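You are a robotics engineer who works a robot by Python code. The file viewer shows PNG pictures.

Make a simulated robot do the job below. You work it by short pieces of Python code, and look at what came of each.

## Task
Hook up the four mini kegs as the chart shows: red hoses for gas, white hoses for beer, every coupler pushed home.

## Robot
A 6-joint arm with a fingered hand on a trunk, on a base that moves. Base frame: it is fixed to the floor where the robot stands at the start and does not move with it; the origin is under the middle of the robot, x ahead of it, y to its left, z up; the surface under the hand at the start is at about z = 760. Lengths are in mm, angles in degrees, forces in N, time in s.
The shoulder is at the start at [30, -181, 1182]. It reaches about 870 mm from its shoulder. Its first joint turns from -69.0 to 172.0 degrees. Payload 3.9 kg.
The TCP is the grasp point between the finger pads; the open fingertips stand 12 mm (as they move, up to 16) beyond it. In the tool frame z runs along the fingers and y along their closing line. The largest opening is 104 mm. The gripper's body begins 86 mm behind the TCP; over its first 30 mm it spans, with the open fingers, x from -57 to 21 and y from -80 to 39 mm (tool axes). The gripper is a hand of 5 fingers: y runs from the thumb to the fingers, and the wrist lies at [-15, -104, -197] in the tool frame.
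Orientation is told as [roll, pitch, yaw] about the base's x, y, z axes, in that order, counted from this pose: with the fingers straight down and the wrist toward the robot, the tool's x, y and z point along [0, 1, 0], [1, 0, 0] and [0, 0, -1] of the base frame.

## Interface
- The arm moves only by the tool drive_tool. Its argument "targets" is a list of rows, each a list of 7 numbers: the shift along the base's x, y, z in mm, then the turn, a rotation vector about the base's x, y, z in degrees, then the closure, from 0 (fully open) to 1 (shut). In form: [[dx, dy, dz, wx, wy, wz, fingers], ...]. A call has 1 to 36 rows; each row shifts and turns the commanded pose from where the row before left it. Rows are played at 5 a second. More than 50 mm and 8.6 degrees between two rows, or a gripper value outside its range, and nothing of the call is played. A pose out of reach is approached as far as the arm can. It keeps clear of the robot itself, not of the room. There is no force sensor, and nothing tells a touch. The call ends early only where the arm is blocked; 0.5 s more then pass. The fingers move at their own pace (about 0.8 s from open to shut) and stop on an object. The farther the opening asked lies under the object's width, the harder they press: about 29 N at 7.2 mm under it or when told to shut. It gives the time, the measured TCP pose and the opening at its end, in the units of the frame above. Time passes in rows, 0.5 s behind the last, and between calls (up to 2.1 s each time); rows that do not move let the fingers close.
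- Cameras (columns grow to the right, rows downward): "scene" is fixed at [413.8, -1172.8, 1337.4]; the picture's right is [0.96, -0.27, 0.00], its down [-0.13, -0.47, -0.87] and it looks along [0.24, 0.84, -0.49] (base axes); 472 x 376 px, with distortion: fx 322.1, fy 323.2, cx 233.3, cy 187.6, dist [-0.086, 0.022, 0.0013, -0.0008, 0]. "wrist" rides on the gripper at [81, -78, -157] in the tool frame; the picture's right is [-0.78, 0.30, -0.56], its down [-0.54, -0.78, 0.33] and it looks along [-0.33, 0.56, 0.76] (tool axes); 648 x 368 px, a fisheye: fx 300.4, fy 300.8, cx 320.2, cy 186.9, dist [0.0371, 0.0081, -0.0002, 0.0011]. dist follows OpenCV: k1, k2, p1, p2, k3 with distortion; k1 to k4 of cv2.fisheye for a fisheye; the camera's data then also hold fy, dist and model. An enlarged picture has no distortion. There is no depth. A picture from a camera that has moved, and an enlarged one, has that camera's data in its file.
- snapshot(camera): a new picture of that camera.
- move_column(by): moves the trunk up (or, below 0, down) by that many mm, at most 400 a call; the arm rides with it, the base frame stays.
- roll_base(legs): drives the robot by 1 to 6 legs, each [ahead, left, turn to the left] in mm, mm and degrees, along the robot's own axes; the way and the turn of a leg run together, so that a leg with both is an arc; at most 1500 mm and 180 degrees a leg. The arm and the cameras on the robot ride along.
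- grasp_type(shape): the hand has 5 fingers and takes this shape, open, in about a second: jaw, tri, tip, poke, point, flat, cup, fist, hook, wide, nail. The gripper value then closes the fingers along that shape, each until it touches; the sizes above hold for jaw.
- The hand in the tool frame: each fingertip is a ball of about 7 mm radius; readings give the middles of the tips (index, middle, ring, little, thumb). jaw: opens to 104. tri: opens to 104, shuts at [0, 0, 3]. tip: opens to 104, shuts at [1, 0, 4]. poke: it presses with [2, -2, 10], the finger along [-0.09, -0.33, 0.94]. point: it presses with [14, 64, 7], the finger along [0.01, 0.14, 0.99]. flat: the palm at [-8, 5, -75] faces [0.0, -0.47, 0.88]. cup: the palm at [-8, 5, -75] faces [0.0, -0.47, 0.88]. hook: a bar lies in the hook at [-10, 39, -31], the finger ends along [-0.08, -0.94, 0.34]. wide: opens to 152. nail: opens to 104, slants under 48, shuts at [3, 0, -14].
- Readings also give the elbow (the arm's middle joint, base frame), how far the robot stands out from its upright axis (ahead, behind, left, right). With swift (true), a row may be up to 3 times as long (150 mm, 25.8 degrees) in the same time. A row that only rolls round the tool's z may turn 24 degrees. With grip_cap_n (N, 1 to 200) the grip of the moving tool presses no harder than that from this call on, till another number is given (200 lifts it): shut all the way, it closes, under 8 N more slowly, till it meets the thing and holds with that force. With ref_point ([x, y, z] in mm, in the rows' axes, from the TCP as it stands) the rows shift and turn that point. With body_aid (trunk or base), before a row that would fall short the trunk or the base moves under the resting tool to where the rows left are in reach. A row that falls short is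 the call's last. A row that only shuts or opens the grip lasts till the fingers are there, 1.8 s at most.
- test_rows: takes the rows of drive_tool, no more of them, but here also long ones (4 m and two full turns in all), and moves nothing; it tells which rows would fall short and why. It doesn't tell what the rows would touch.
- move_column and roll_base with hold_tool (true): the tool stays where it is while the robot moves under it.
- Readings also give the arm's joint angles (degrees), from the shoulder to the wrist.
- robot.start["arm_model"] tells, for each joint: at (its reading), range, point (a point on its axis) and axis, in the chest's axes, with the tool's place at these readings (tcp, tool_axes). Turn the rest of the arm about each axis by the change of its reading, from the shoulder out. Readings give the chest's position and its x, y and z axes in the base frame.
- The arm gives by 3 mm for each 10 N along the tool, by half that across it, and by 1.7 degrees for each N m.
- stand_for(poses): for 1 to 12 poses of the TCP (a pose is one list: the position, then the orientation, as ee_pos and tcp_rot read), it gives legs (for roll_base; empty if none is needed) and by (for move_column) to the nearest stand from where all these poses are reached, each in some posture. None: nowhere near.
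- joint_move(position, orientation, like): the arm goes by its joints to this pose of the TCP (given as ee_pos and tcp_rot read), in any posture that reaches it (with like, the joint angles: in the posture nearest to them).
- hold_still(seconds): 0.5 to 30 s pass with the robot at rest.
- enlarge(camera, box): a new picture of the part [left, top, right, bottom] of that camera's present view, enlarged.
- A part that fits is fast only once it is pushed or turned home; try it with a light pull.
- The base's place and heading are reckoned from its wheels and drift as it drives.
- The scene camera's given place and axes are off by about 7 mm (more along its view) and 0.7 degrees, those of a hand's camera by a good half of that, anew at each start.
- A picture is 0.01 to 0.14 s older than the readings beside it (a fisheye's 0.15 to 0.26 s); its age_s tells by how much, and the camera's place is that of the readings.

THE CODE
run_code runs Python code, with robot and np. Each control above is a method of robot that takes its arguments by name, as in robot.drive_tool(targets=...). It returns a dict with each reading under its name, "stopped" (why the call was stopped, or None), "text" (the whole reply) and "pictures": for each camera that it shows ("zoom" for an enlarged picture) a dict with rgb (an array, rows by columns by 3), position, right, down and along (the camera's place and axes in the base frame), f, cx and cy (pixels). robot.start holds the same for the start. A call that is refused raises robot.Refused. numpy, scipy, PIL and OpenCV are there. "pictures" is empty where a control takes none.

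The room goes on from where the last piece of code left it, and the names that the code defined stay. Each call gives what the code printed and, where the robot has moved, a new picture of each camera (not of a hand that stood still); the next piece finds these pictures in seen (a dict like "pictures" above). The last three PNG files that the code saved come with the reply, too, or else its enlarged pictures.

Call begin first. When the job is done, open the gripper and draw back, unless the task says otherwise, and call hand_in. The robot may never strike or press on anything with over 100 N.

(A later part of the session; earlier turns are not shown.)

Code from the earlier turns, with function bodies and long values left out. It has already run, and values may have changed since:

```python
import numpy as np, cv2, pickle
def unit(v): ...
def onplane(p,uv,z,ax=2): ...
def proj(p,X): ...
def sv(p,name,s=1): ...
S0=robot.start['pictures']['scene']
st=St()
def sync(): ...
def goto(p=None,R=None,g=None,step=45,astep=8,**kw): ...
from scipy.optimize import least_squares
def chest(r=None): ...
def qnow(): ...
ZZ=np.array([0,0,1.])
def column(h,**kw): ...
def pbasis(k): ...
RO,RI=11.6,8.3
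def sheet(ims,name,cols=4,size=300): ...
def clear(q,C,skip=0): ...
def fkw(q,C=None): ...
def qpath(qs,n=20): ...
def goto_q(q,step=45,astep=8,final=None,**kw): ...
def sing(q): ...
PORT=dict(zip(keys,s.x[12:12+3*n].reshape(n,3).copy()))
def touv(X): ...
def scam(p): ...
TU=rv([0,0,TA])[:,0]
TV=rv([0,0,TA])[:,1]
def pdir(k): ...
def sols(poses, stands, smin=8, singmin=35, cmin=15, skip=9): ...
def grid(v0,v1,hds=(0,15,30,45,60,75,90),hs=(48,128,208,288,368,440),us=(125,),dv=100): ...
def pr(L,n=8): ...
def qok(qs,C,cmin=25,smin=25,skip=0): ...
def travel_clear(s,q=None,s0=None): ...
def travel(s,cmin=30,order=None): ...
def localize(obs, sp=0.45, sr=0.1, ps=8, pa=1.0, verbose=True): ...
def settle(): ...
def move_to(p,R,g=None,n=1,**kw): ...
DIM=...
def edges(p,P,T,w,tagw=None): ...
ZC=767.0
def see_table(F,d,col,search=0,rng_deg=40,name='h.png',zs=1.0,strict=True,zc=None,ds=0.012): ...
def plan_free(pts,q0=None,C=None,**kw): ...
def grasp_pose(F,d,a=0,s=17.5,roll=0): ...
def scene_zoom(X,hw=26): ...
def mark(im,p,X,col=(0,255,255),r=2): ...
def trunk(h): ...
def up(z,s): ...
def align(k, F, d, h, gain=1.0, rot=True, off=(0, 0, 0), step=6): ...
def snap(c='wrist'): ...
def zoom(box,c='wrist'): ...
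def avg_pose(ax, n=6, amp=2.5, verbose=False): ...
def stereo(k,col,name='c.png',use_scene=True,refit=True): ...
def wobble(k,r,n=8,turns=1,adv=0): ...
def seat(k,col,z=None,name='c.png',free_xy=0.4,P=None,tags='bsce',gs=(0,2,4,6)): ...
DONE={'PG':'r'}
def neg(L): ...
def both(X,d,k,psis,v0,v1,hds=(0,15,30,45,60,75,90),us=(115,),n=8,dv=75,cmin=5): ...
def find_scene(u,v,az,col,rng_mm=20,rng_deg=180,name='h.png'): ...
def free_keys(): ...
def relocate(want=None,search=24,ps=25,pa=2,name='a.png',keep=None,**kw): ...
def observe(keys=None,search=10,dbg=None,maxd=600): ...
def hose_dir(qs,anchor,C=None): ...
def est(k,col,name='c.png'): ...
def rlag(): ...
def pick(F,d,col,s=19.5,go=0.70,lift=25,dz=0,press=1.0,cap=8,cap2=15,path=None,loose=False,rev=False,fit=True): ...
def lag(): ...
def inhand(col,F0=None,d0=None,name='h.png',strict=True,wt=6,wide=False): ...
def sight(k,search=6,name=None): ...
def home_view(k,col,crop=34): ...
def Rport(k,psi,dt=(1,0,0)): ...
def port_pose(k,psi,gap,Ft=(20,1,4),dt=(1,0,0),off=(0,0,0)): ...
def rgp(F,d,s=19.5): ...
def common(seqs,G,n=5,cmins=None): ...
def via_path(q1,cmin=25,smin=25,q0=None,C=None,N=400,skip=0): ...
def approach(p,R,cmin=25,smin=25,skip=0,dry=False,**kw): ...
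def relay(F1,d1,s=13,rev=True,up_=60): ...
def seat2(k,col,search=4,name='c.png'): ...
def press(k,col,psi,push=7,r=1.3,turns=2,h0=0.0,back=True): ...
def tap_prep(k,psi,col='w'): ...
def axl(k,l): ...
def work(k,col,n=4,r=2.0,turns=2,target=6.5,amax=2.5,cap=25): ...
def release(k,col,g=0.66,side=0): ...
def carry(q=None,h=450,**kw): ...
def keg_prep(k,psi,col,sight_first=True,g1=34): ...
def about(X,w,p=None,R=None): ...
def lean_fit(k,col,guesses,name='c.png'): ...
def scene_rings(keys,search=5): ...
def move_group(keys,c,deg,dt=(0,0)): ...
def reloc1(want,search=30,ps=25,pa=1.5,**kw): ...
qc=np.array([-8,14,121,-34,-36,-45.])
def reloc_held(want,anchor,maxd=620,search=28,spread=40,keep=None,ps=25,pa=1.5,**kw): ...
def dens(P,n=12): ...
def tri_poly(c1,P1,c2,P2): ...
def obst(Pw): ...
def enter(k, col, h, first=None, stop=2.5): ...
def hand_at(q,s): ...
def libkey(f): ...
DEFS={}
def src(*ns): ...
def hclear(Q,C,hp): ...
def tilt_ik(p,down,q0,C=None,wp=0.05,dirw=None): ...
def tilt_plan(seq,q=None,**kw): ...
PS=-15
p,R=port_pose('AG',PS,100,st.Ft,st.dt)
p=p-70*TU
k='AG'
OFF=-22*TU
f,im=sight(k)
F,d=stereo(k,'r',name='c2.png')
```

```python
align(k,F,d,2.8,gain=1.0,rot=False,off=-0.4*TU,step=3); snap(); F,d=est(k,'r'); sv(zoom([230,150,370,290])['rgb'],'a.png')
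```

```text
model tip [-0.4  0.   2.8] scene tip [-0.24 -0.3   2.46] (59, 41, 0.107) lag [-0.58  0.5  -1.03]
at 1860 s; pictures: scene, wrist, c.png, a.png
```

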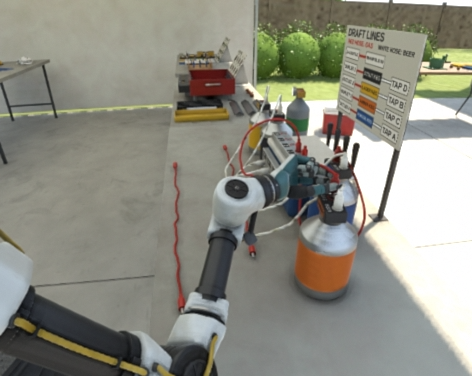

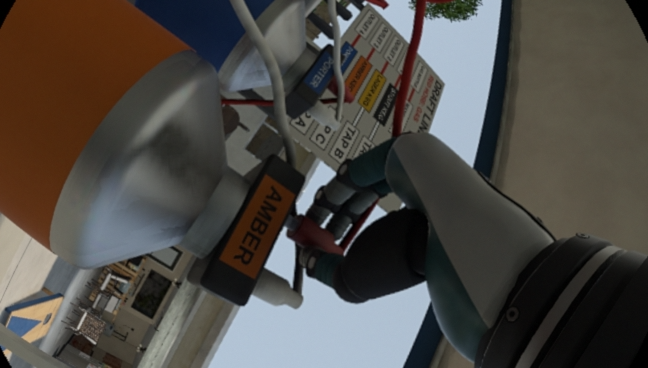

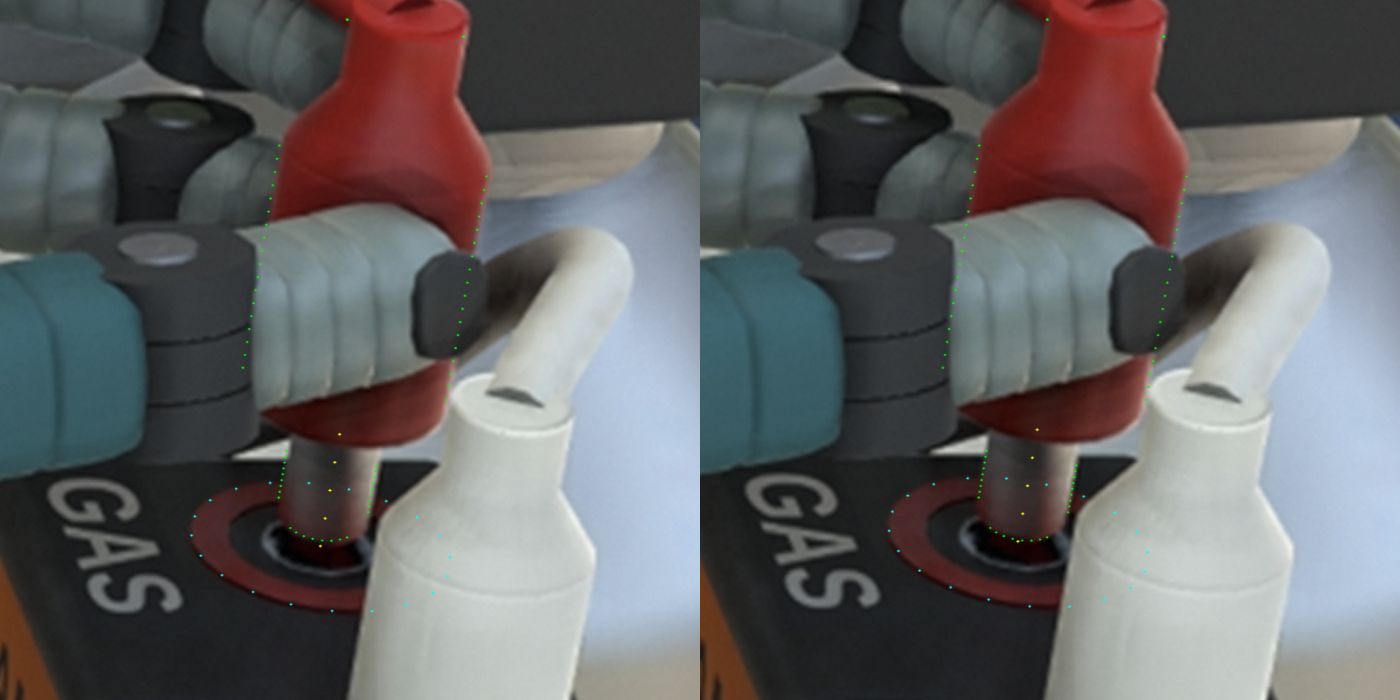

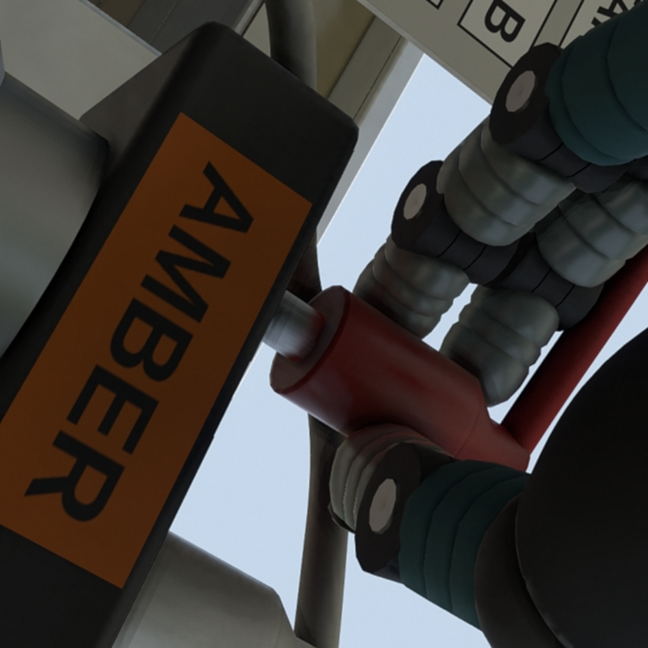

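```python
ims=enter('AG','r',2.6)
if st.ok: ims+=work('AG','r',n=6,r=1.5,turns=1,target=6.2)
ims.append(zoom([230,150,370,290])['rgb'])
sheet(ims,'a.png',cols=4,size=350)
```

```text
in 0.7 [0.35 0.2  0.27] 14.8
in 3.2 [-1.45 -0.06  0.54] 14.8
in 5.7 [-0.63 -0.83  1.16] 14.8
in 8.2 [-0.55 -0.62  1.32] 14.8
adv 2.5 [-0.46  1.1   3.06] [ 0.11 -0.02  0.01] 11.6
adv 2.5 [-1.24  0.19  3.99] [ 0.11 -0.12 -0.01] 11.5
adv 2.2 [-1.17  0.32  5.24] [ 0.12 -0.24  0.14] 11.9
adv 1.0 [-0.6   0.15  5.95] [ 0.21 -0.25  0.11] 11.9
adv 0.3 [-0.66  0.33  5.8 ] [ 0.16 -0.22  0.1 ] 11.9
adv 0.4 [-1.4  -0.07  5.23] [ 0.13 -0.16  0.1 ] 11.9
at 1878 s; pictures: scene, wrist, a.png
```

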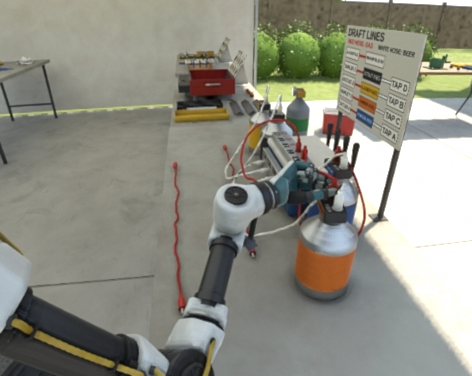

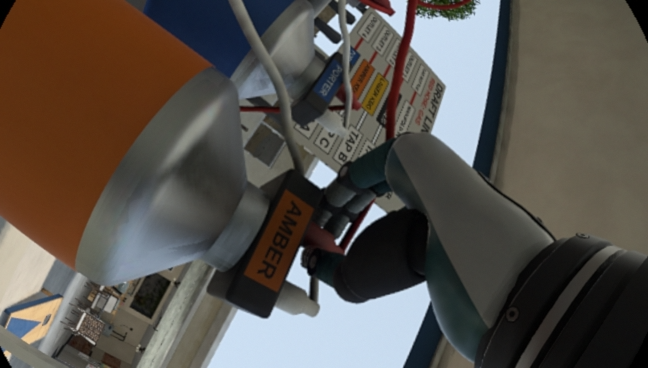

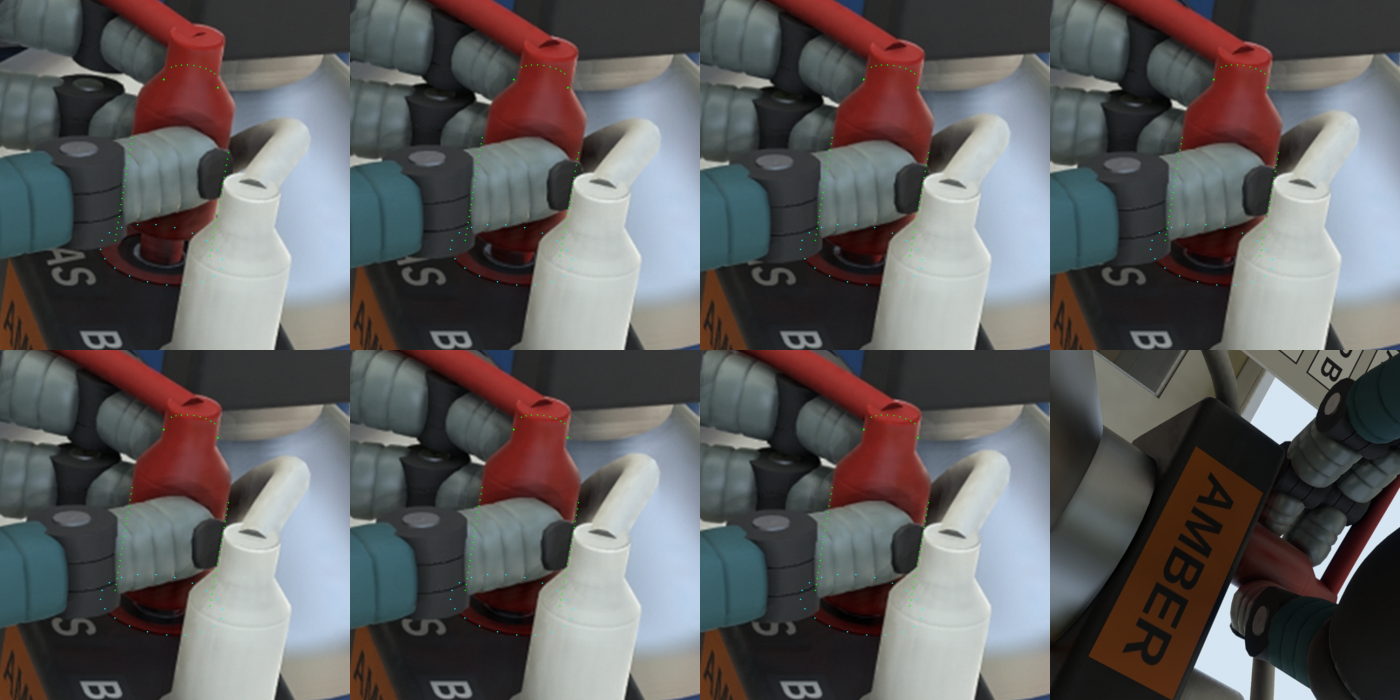

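```python
ims=work('AG','r',n=6,r=1.6,turns=1,target=6.5)
ims.append(zoom([230,150,370,290])['rgb'])
sheet(ims,'a.png',cols=4,size=350)
```

```text
adv 1.3 [-0.65  0.49  6.29] [ 0.2  -0.21  0.09] 11.9
adv 0.2 [-1.01  0.31  5.98] [ 0.13 -0.19  0.1 ] 11.9
adv 0.5 [-1.32  0.59  5.85] [ 0.22 -0.18  0.15] 11.9
adv 0.7 [-1.58  1.11  5.18] [ 0.21 -0.17  0.08] 11.8
adv 1.3 [-1.06  1.87  6.75] [ 0.28 -0.24  0.11] 11.8
adv 0.0 [-0.93  1.76  6.64] [ 0.18 -0.21  0.13] 11.8
at 1892 s; pictures: scene, wrist, a.png
```

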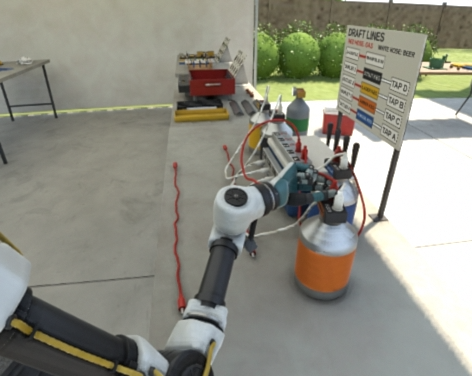

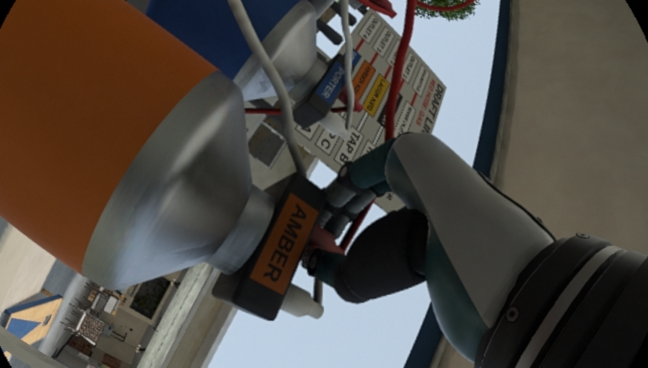

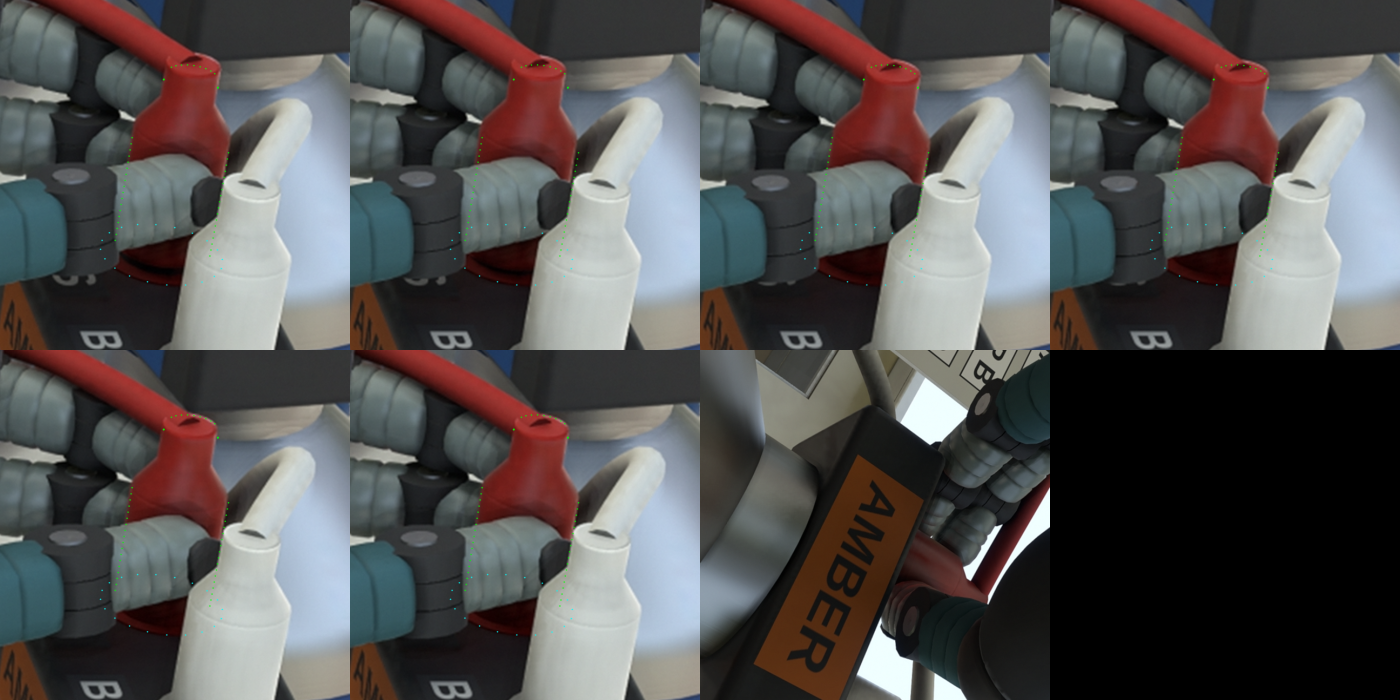

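```python
d=pdir('AG'); l=lag(); goto(st.cp-max(0,axl('AG',l))*d); goto(st.cp+1.5*st.R[:,1],g=0.75); settle(); print(st.r['fingertips'])
goto(st.cp-32*st.R[:,2]-4*d,step=5); goto(st.cp-60*st.R[:,2]-15*d-10*TV,step=12); goto(st.cp-50*st.R[:,2]-30*TV,step=15); settle()
seat2('AG','r'); sv(zoom([200,90,380,290],'scene')['rgb'],'a.png')
```

```text
[[8.3, 19.8, 3.9], [-7.7, 22.5, 3.4], [-24.9, -6.5, -54.8], [-35.8, -8.2, -62.2], [-0.2, -21.0, 2.5]]
ring [-0.33 -0.35  0.  ] 32 0.026
AG face [-0.01  0.01  0.83] lean [-0.4  -0.43  0.  ] (51, 39, 0.055)
at 1901 s; pictures: scene, wrist, c.png, a.png
```

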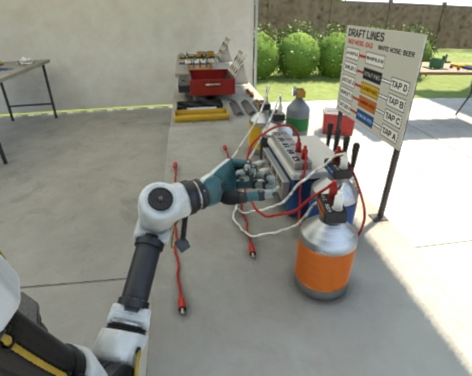

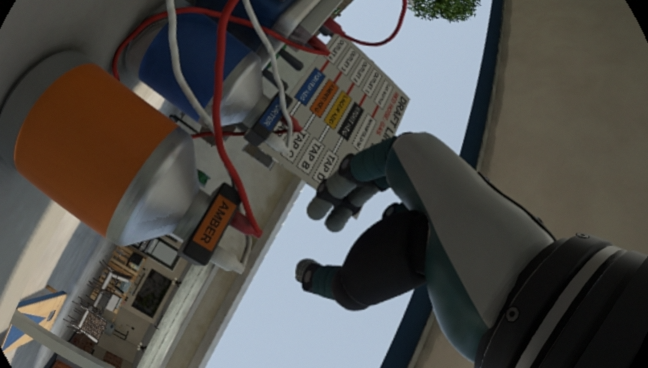

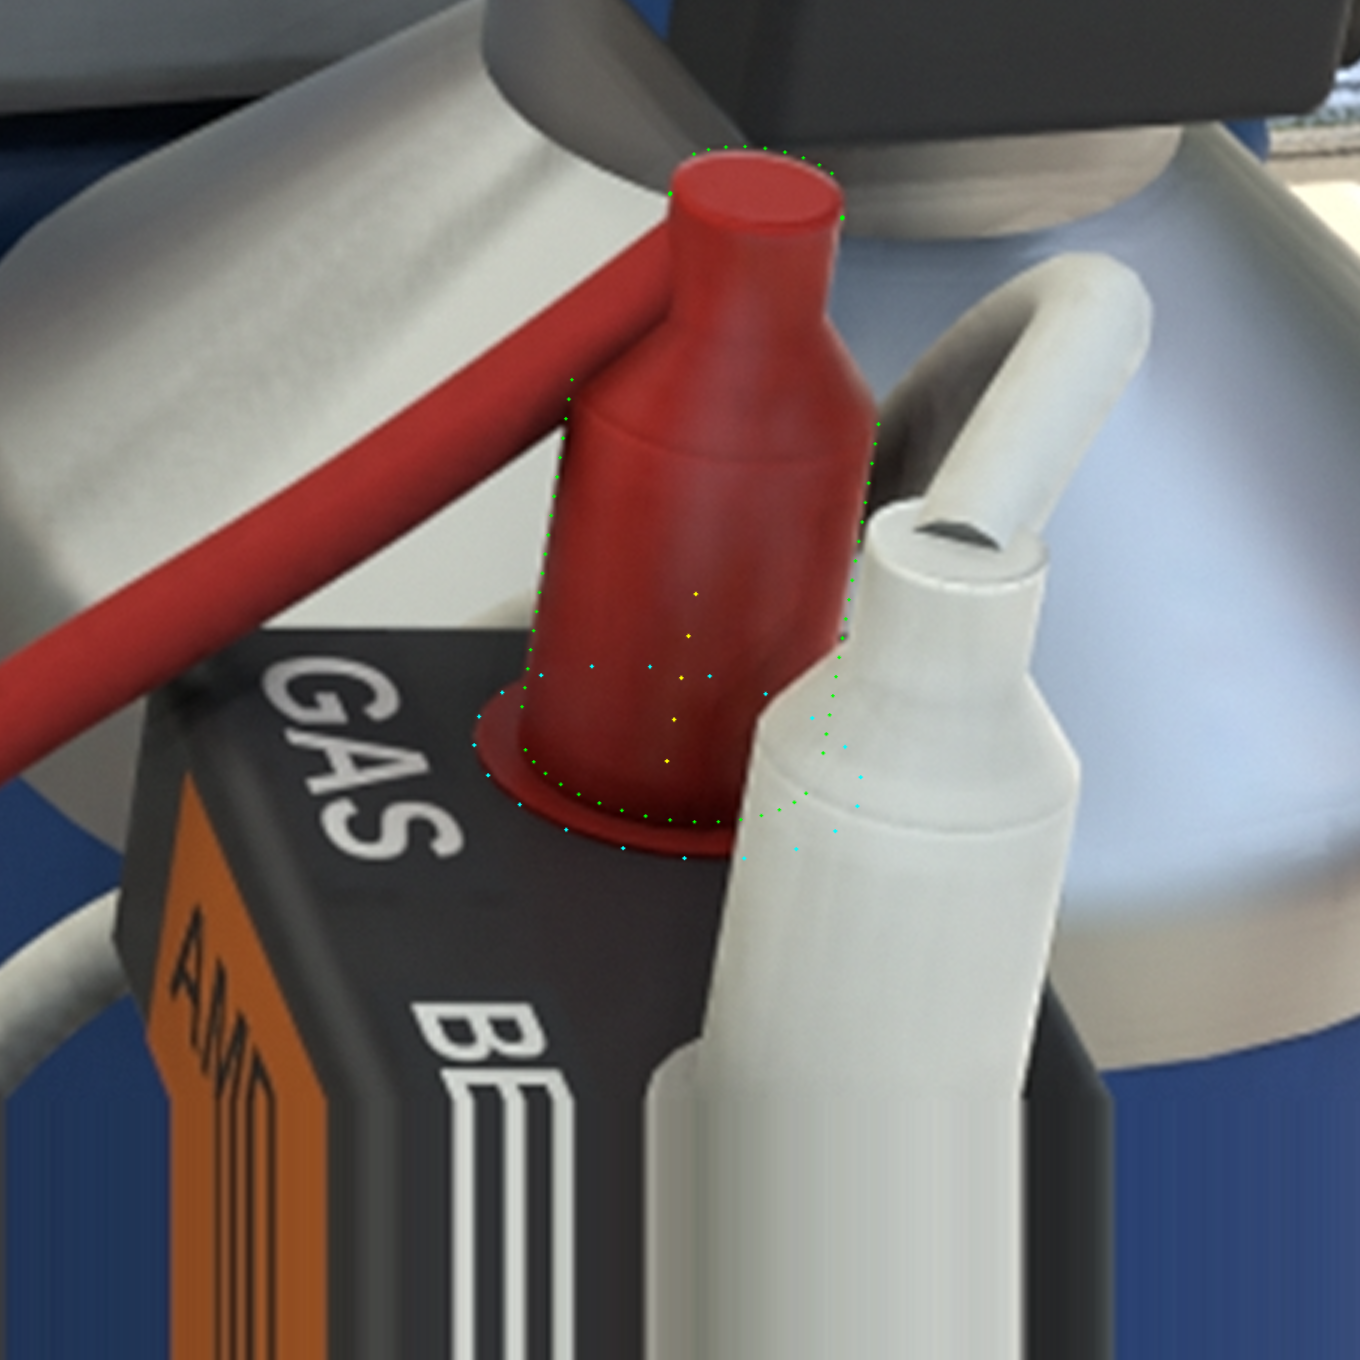

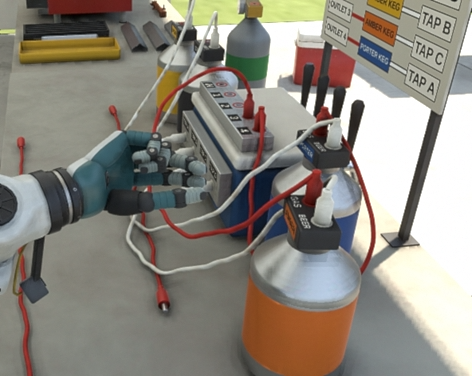

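```python
src('seat','edges','draw','fit_coupler','model','pbasis')
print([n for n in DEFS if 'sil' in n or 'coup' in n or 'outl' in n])
```

```text
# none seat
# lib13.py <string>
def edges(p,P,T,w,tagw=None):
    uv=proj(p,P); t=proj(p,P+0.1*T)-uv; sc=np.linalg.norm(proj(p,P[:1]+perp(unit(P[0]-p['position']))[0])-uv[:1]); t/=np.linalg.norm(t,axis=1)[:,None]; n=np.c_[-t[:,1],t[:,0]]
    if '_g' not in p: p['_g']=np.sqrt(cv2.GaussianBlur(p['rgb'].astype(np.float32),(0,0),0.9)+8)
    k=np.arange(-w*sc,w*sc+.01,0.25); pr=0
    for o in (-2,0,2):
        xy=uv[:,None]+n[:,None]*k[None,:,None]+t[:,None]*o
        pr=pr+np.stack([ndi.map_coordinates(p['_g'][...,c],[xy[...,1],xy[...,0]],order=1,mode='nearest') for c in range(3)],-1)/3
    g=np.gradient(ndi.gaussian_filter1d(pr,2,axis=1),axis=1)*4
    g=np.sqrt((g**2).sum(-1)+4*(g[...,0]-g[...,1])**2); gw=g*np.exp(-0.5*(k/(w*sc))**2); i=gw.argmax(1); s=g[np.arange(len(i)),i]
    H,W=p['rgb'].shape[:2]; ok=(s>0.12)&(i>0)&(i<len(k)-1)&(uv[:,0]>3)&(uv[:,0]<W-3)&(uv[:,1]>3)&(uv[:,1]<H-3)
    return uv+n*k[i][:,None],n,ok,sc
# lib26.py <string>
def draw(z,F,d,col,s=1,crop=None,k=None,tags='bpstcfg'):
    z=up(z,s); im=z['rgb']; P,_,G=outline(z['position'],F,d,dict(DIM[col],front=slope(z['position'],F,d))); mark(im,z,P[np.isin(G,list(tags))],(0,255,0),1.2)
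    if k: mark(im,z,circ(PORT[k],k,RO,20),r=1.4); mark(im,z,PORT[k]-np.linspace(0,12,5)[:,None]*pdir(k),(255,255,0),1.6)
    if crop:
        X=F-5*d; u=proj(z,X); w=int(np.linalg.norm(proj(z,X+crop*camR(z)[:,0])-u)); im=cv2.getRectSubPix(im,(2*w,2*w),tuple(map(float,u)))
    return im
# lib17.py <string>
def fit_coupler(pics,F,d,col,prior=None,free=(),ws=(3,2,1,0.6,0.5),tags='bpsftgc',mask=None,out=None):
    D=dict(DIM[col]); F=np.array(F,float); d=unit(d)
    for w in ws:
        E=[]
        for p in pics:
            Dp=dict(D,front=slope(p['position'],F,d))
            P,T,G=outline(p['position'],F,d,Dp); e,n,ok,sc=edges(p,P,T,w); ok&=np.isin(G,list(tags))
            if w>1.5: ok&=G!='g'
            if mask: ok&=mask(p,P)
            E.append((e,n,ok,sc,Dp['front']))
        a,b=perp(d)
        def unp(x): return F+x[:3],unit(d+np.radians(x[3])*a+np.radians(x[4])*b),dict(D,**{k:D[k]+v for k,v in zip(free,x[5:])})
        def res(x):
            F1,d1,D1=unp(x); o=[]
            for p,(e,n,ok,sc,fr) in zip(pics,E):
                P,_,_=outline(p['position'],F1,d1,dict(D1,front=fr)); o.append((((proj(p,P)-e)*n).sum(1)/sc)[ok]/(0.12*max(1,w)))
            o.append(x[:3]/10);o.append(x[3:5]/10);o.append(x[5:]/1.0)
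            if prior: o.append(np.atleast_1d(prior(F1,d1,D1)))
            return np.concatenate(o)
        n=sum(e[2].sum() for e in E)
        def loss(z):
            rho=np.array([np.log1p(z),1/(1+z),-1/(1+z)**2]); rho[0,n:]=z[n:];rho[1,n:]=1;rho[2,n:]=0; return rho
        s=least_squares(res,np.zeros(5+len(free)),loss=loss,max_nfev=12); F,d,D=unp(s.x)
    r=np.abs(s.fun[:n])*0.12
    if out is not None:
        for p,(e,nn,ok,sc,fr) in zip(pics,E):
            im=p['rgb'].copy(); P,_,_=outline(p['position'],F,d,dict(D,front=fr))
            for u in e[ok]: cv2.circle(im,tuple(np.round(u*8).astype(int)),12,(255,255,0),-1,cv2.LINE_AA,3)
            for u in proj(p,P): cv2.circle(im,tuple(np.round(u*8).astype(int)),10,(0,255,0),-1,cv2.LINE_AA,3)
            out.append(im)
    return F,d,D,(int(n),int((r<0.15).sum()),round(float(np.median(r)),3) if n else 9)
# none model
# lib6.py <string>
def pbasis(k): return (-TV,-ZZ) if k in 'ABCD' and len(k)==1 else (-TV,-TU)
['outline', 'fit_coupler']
at 1901 s; pictures: none, as the robot has not moved
```

```python
print(DIM, RO)
def height(k,col,z=None,rs=None,L=39.6,arc=(-70,70),show=None):
    z=z or scene_zoom(PORT[k]-18*pdir(k),18); e1,e2=pbasis(k); X=PORT[k].copy(); v=unit(z['position']-X); dd=pdir(k); vp=unit(v-(v@dd)*dd); side=np.cross(dd,vp)
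    t=np.radians(np.linspace(-100,100,50)); Dv=np.cos(t)[:,None]*vp+np.sin(t)[:,None]*side; T=-np.sin(t)[:,None]*vp+np.cos(t)[:,None]*side
    for w in (1.6,1.0,0.7,0.5):
        e,n,ok,sc=edges(z,X+RO*Dv,T,w)
        s=least_squares(lambda x:((proj(z,X+x[0]*e1+x[1]*e2+RO*Dv)-e)*n).sum(1)[ok]/sc/0.1,[0,0],loss='cauchy'); X=X+s.x[0]*e1+s.x[1]*e2
    t=np.radians(np.linspace(*arc,30)); D2=-np.cos(t)[:,None]*vp+np.sin(t)[:,None]*side; T2=np.sin(t)[:,None]*vp+np.cos(t)[:,None]*side
    Y=X-L*dd; rs=rs or 4.9
    for w in (1.5,1.0,0.7,0.5):
        e2_,n,ok2,sc=edges(z,Y+rs*D2,T2,w)
        s=least_squares(lambda x:np.r_[((proj(z,Y-x[0]*dd+x[1]*side+rs*D2)-e2_)*n).sum(1)[ok2]/sc/0.1,x[1]/2],[0,0],loss='cauchy'); Y=Y-s.x[0]*dd+s.x[1]*side
    zz=up(z,2); im=zz['rgb']; mark(im,zz,X+RO*Dv,r=1.2); mark(im,zz,Y+rs*D2,(0,255,0),1.2)
    print(k,'top',round(float((X-Y)@dd-L),2),'side',round(float((Y-X)@side),2),int(ok.sum()),int(ok2.sum()),round(np.median(np.abs(s.fun))*.1,3)); return im
ims=[height(k,c) for k,c in DONE.items() if len(k)>1]
sheet(ims,'a.png',cols=4,size=400)
```

```text
{'r': {'rb': 9, 'Lb': 26.2, 'rp': 4, 'Lp': 13.5, 'rs': 5, 'Lc': 32.2, 'Ls': 39.6, 'ch': 0.9}, 'w': {'rb': 9, 'Lb': 26.2, 'rp': 5.2, 'Lp': 13.5, 'rs': 5, 'Lc': 32.2, 'Ls': 39.6, 'ch': 0.9}} 11.6
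PG top 0.18 side -0.04 46 30 0.07
M4 top -0.19 side 0.02 44 30 0.009
PB top -0.0 side 0.5 50 30 0.044
AB top 0.32 side 0.09 50 18 0.013
SB top -0.51 side -0.13 50 30 0.019
LB top -0.37 side 2.52 41 21 0.032
M3 top -0.98 side 0.87 50 30 0.077
at 1901 s; pictures: a.png
```

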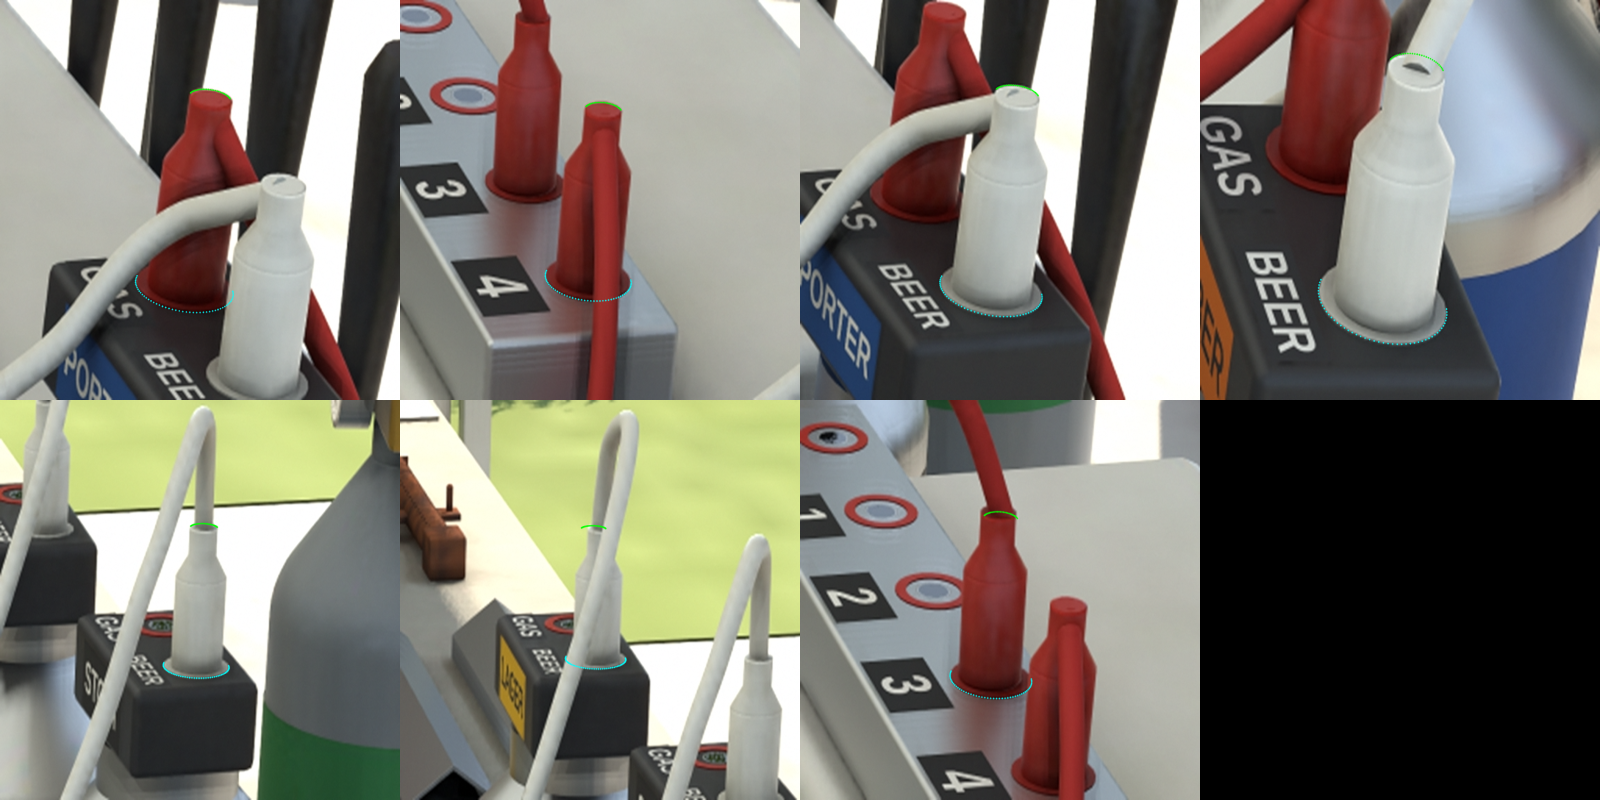

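```python
ims=[height('AG','r') for i in range(3)]; ims.append(height('AB','w')); sheet(ims[2:],'a.png',cols=2,size=700)
```

```text
AG top 0.61 side 0.39 32 30 0.006
AG top 0.6 side 0.38 32 30 0.006
AG top 0.6 side 0.38 32 30 0.006
AB top 0.3 side 0.11 50 19 0.011
at 1901 s; pictures: a.png
```

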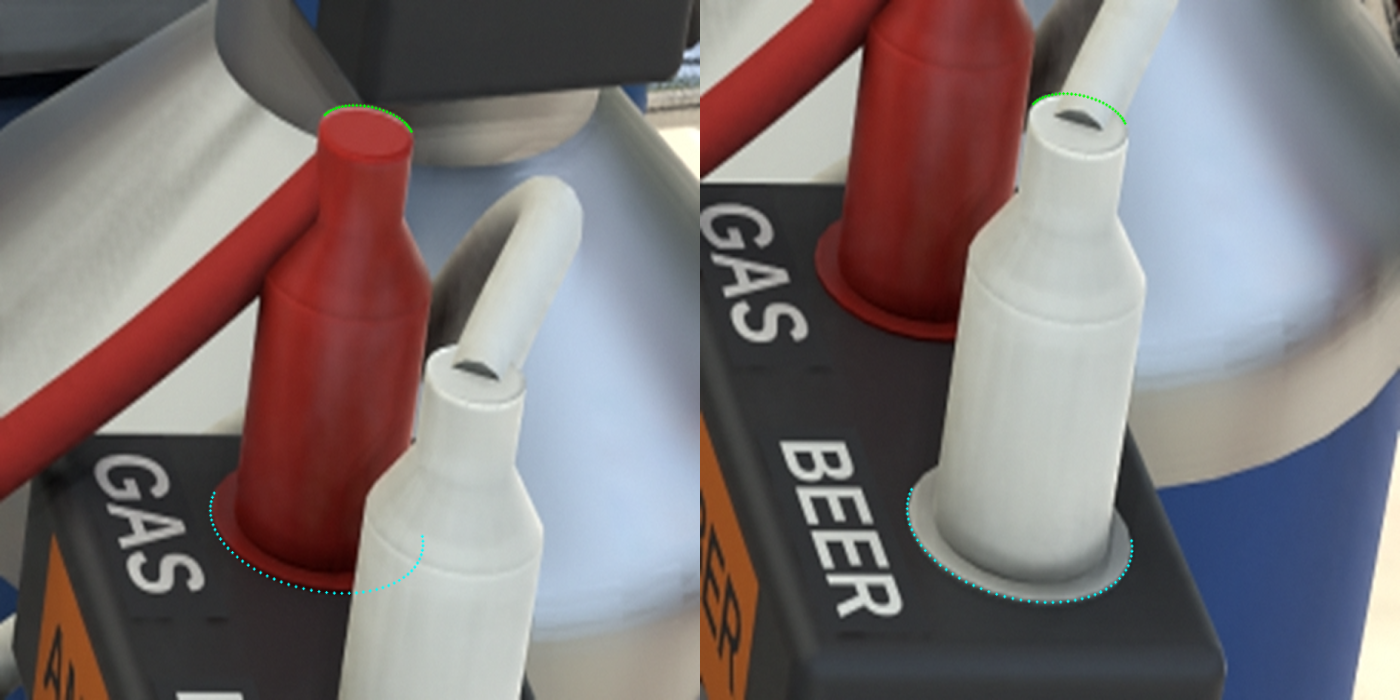

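```python
DONE['AG']='r'
sync(); goto(st.cp-40*TU+30*ZZ,step=20); column(440); print(qnow().round(), touv(st.p).round())
X=onplane(scam(S0),[182,304],ZC); print(touv(X))
F,d=find_scene(*touv(X)[:2],-90,'r',rng_mm=25,rng_deg=40); F2,d2=F.copy(),d.copy()
g,Rg=grasp_pose(F,d,0,20)
G=grid(-1100,-600,hds=(58,66,75,85,95),hs=(370,440),us=(115,60,20),dv=50)
L=neg(sols([(g+[0,0,80],Rg),(g,Rg),(g+60*TU+40*ZZ,Rg)],G)); pr(L,12)
```

```text
[ 12.   0. 115. -61. -55. -46.] [ 662. -569. 1212.]
[ 502.7  -617.08  767.  ]
scene F [ 503.23 -631.18  767.03] az -85 (102, 81, 0.04)
29 (115, -900, 95, 440) [-21.  64.  98. 100. -72. -94.] [ -11.   56.   79.   95.  -82. -108.] 42
26 (60, -800, 85, 440) [ -24.   67.   98.  102.  -75. -104.] [  -9.   55.   76.   92.  -89. -117.] 42
26 (115, -800, 85, 440) [-27.  64. 108.  97. -71. -95.] [ -17.   56.   90.   93.  -82. -108.] 42
26 (60, -900, 95, 440) [ -18.   65.   87.  104.  -76. -103.] [  -2.   55.   63.   93.  -89. -118.] 42
24 (60, -700, 75, 440) [ -28.   68.  104.  100.  -76. -108.] [ -13.   55.   83.   89.  -91. -120.] 42
24 (115, -950, 95, 440) [ -5.  53.  89.  90. -86. -93.] [   4.   48.   68.   84.  -91. -109.] 42
24 (115, -950, 95, 370) [-12.  70. 100. 105. -76. -88.] [  -4.   61.   83.   99.  -87. -100.] 42
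23 (115, -850, 85, 440) [-12.  52. 102.  87. -87. -93.] [  -4.   47.   83.   84.  -92. -107.] 42
23 (115, -700, 75, 440) [ -33.   66.  114.   95.  -71. -100.] [ -21.   56.   96.   90.  -84. -112.] 42
21 (60, -850, 85, 370) [-16.  74. 101. 109. -78. -97.] [  -4.   61.   83.   97.  -93. -108.] 42
20 (115, -750, 75, 440) [-17.  52. 110.  86. -89. -96.] [  -9.   47.   91.   81.  -95. -110.] 42
20 (60, -950, 95, 370) [ -9.  70.  89. 108. -82. -97.] [   5.   59.   68.   95.  -95. -110.] 42
at 1904 s; pictures: scene, wrist, h.png
```

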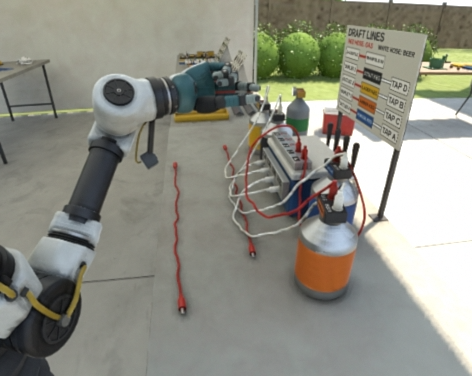

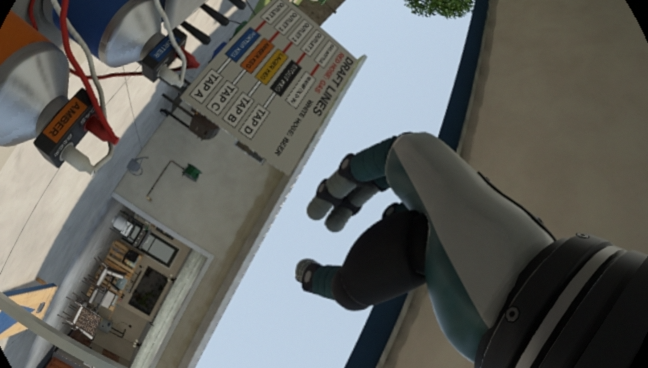

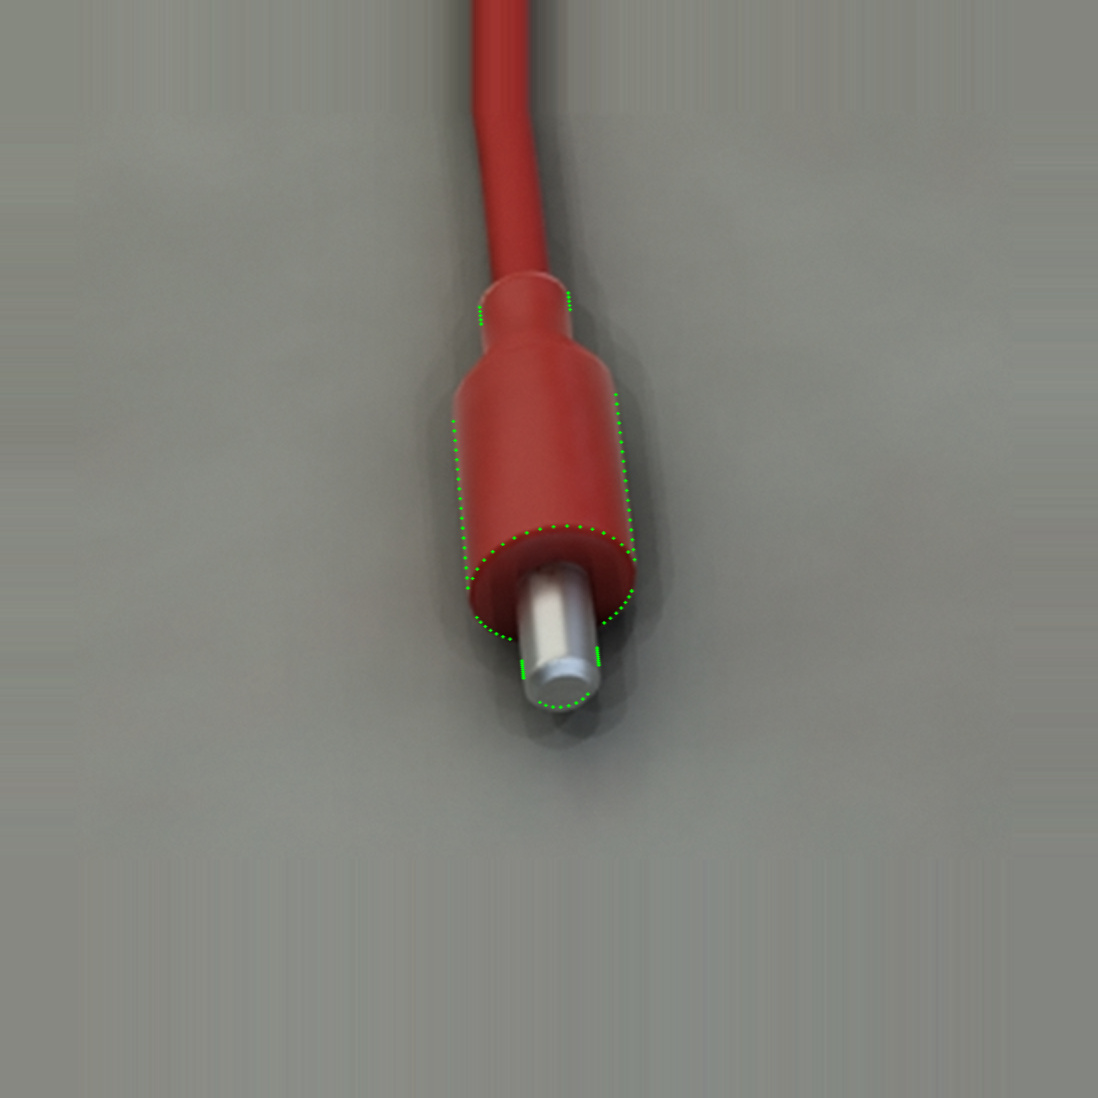

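```python
travel((115,-810,85)); goto(g=0.70,grip_cap_n=8)
qs=approach(g+[0,0,80],Rg,dry=True); print([q.round() for q in qs])
for q in qpath([qnow()]+qs,8): print(touv(fkw(q)[0]).round(), round(clear(q,chest())[0]), end=' ')
approach(g+[0,0,80],Rg,step=30,astep=6); settle()
F,d=see_table(F2,d2,'r',search=20,rng_deg=15,zs=0.4,strict=False); print(touv(F)-touv(F2))
assert np.linalg.norm(F-F2)<15
pick(F,d,'r',s=20)
```

```text
stand [ 113. -818.   85.  439.] turn_first 213
[array([-20.,  59., 106.,  93., -79., -94.])]
[ 544. -387. 1213.] 226 [ 568. -369. 1127.] 206 [ 579. -370. 1042.] 202 [ 579. -391.  964.] 181 [ 569. -432.  900.] 119 [ 551. -487.  859.] 80 [ 527. -548.  843.] 68 [ 499. -607.  854.] 85 table F [ 504.47 -635.69  766.83] az -86.2 dz -0.02 (108, 98, 0.027) score 0.93
[ 1.25 -4.52 -0.2 ]
table F [ 504.66 -636.2   767.51] az -86.4 dz -0.02 (106, 93, 0.031) score 0.0
down [-1.63  0.79  1.31]
closed 18.4 [-1.12  1.27  0.6 ]
inhand F [18.67  2.68  5.65] tip [32.16  2.42  5.04] tilt -2.6 yaw -1.1 (85, 75, 0.055) gap 15.5
[[8.2, 15.2, 4.8], [-8.9, 14.0, 3.6], [-25.6, -4.0, -64.0], [-37.1, -5.0, -70.7], [0.0, -10.8, 2.1]]
at 1924 s; pictures: scene, wrist, h.png
```

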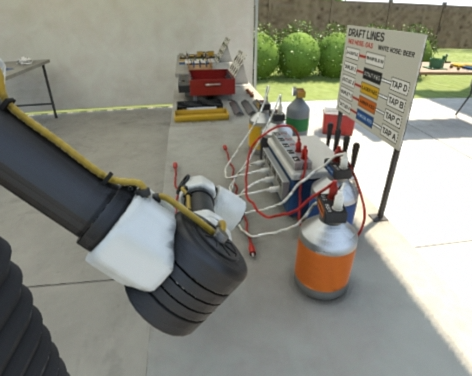

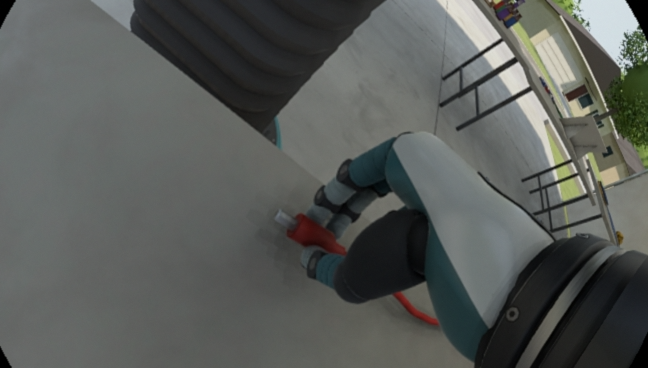

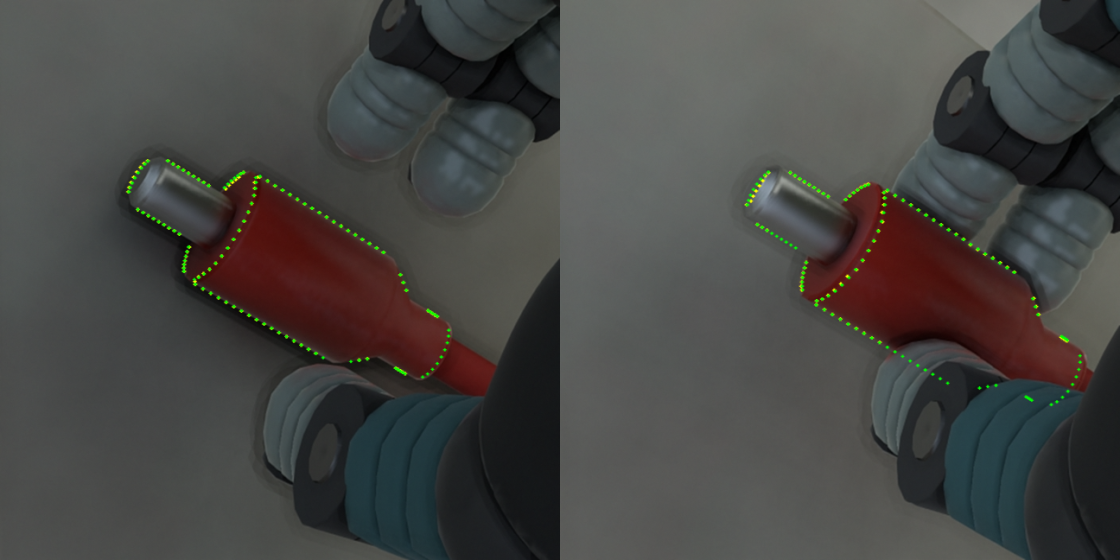

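```python
q1=plan_free([(545,-645,850),(580,-655,920)])
assert min(qok([qnow()]+q1,chest(),skip=3))>20
for q in q1: sync(); goto_q(q,step=15,astep=4)
print(travel_clear((115,-870,75)))
travel((115,-870,75)); print(touv(st.p).round(), st.r['finger_gap'])
for q in qpath([qnow(),qc],8):
    P,R=fkw(q); print(q.round(),touv(P).round(),(R[:,0]@np.array([TU,TV,ZZ]).T).round(1),round(clear(q,chest())[0]),round(sing(q)[0]))
```

```text
[-17.  57. 101.  87. -91. -93.] [ 545. -645.  850.] pin [ 0.1 -1.   0.2] [ 49.  80. 196.]
[-17.  70. 103.  96. -95. -80.] [ 580. -655.  920.] pin [ 0.  -0.9  0.4] [ 96.  55. 225.]
{'turn_first': np.float64(112.22674179482266), 'move_first': np.float64(124.49873962729018)}
stand [ 117. -868.   76.  439.] move_first 124
[ 605. -785.  917.] 14.0
[-17.  69. 103.  95. -96. -80.] [ 601. -785.  920.] [-0.2 -0.9  0.4] 129 56
[-16.  61. 105.  77. -87. -75.] [ 617. -740.  884.] [-0.3 -0.9  0.2] 108 65
[-14.  53. 108.  58. -79. -70.] [ 630. -686.  872.] [-0.4 -0.9 -0.1] 94 77
[-13.  45. 111.  40. -70. -65.] [ 639. -630.  883.] [-0.4 -0.8 -0.4] 103 91
[-12.  38. 113.  21. -62. -60.] [ 641. -579.  919.] [-0.4 -0.7 -0.6] 106 106
[-11.  30. 116.   3. -53. -55.] [ 636. -540.  974.] [-0.3 -0.5 -0.8] 132 115
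[ -9.  22. 118. -16. -45. -50.] [ 621. -517. 1044.] [-0.2 -0.3 -0.9] 180 103
[ -8.  14. 121. -34. -36. -45.] [ 596. -509. 1118.] [-0. -0. -1.] 200 70
at 1929 s; pictures: scene, wrist
```

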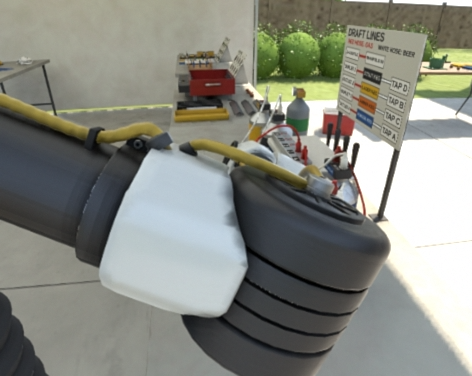

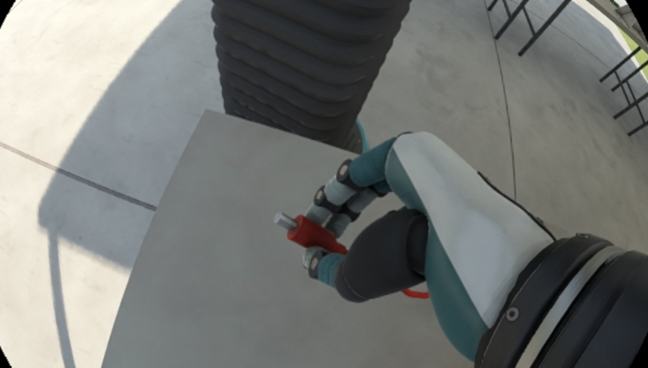

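```python
sync(); goto_q(qc,step=20,astep=4); settle(); print(st.r['finger_gap'],touv(st.p).round()); inhand('r'); sv(zoom([120,60,360,300],'scene')['rgb'],'a.png')
```

```text
14.0 [ 600. -510. 1114.]
inhand F [19.36  1.55  4.82] tip [32.83  0.93  4.24] tilt -2.5 yaw -2.6 (92, 86, 0.049) gap 14.0
at 1937 s; pictures: scene, wrist, h.png, a.png
```

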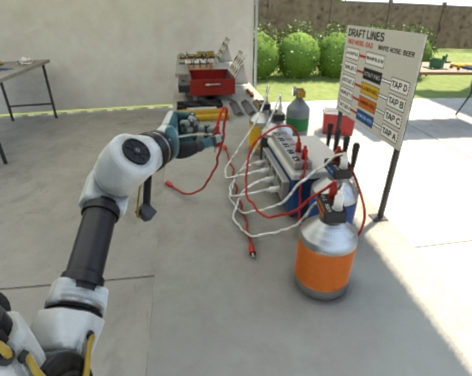

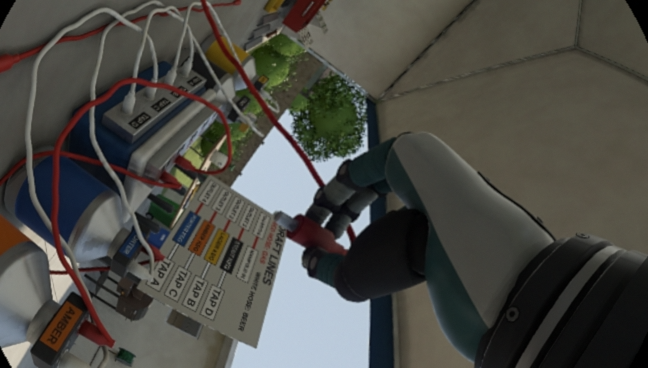

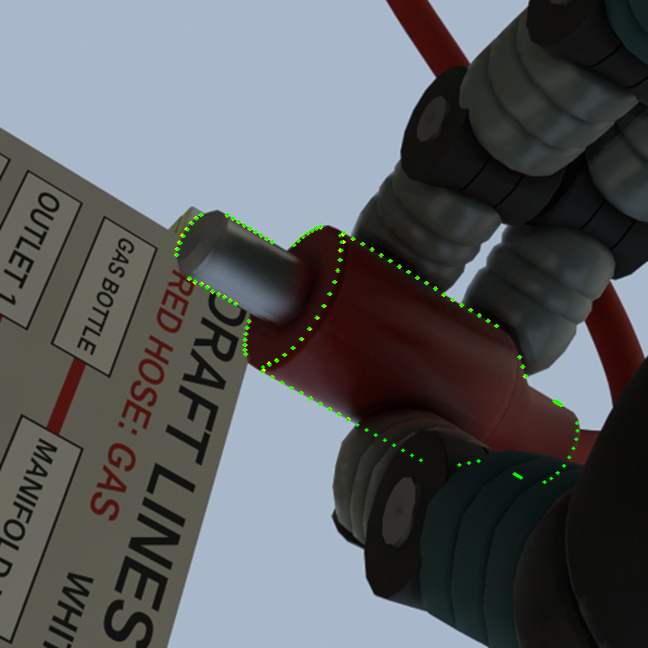

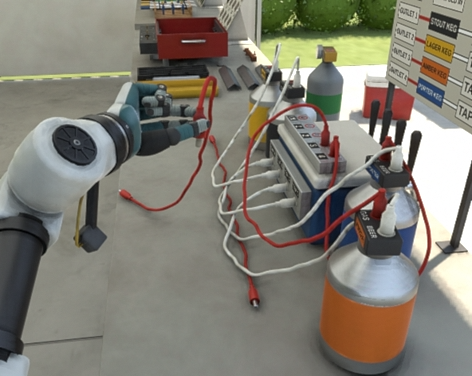

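```python
print(touv(onplane(scam(S0),[168,184],ZC)))
q1=plan_free([(690,-570,1180),(760,-630,1220)],pin=-ZZ,wpin=4)
assert min(qok([qnow()]+q1,chest()))>20
ims=[]
for q in q1: sync(); goto_q(q,step=15,astep=4); settle(); ims.append(zoom([120,40,380,300],'scene')['rgb'])
sheet(ims,'a.png',cols=2,size=600); print(st.r['finger_gap'])
```

```text
[452.55 -47.19 767.  ]
[ -3.  30. 118. -45. -59. -25.] [ 690. -570. 1180.] pin [ 0. -0. -1.] [200.  69.  70.]
[  3.  42. 111. -43. -77. -19.] [ 760. -630. 1220.] pin [ 0. -0. -1.] [184.  94. 150.]
14.1
at 1943 s; pictures: scene, wrist, a.png
```

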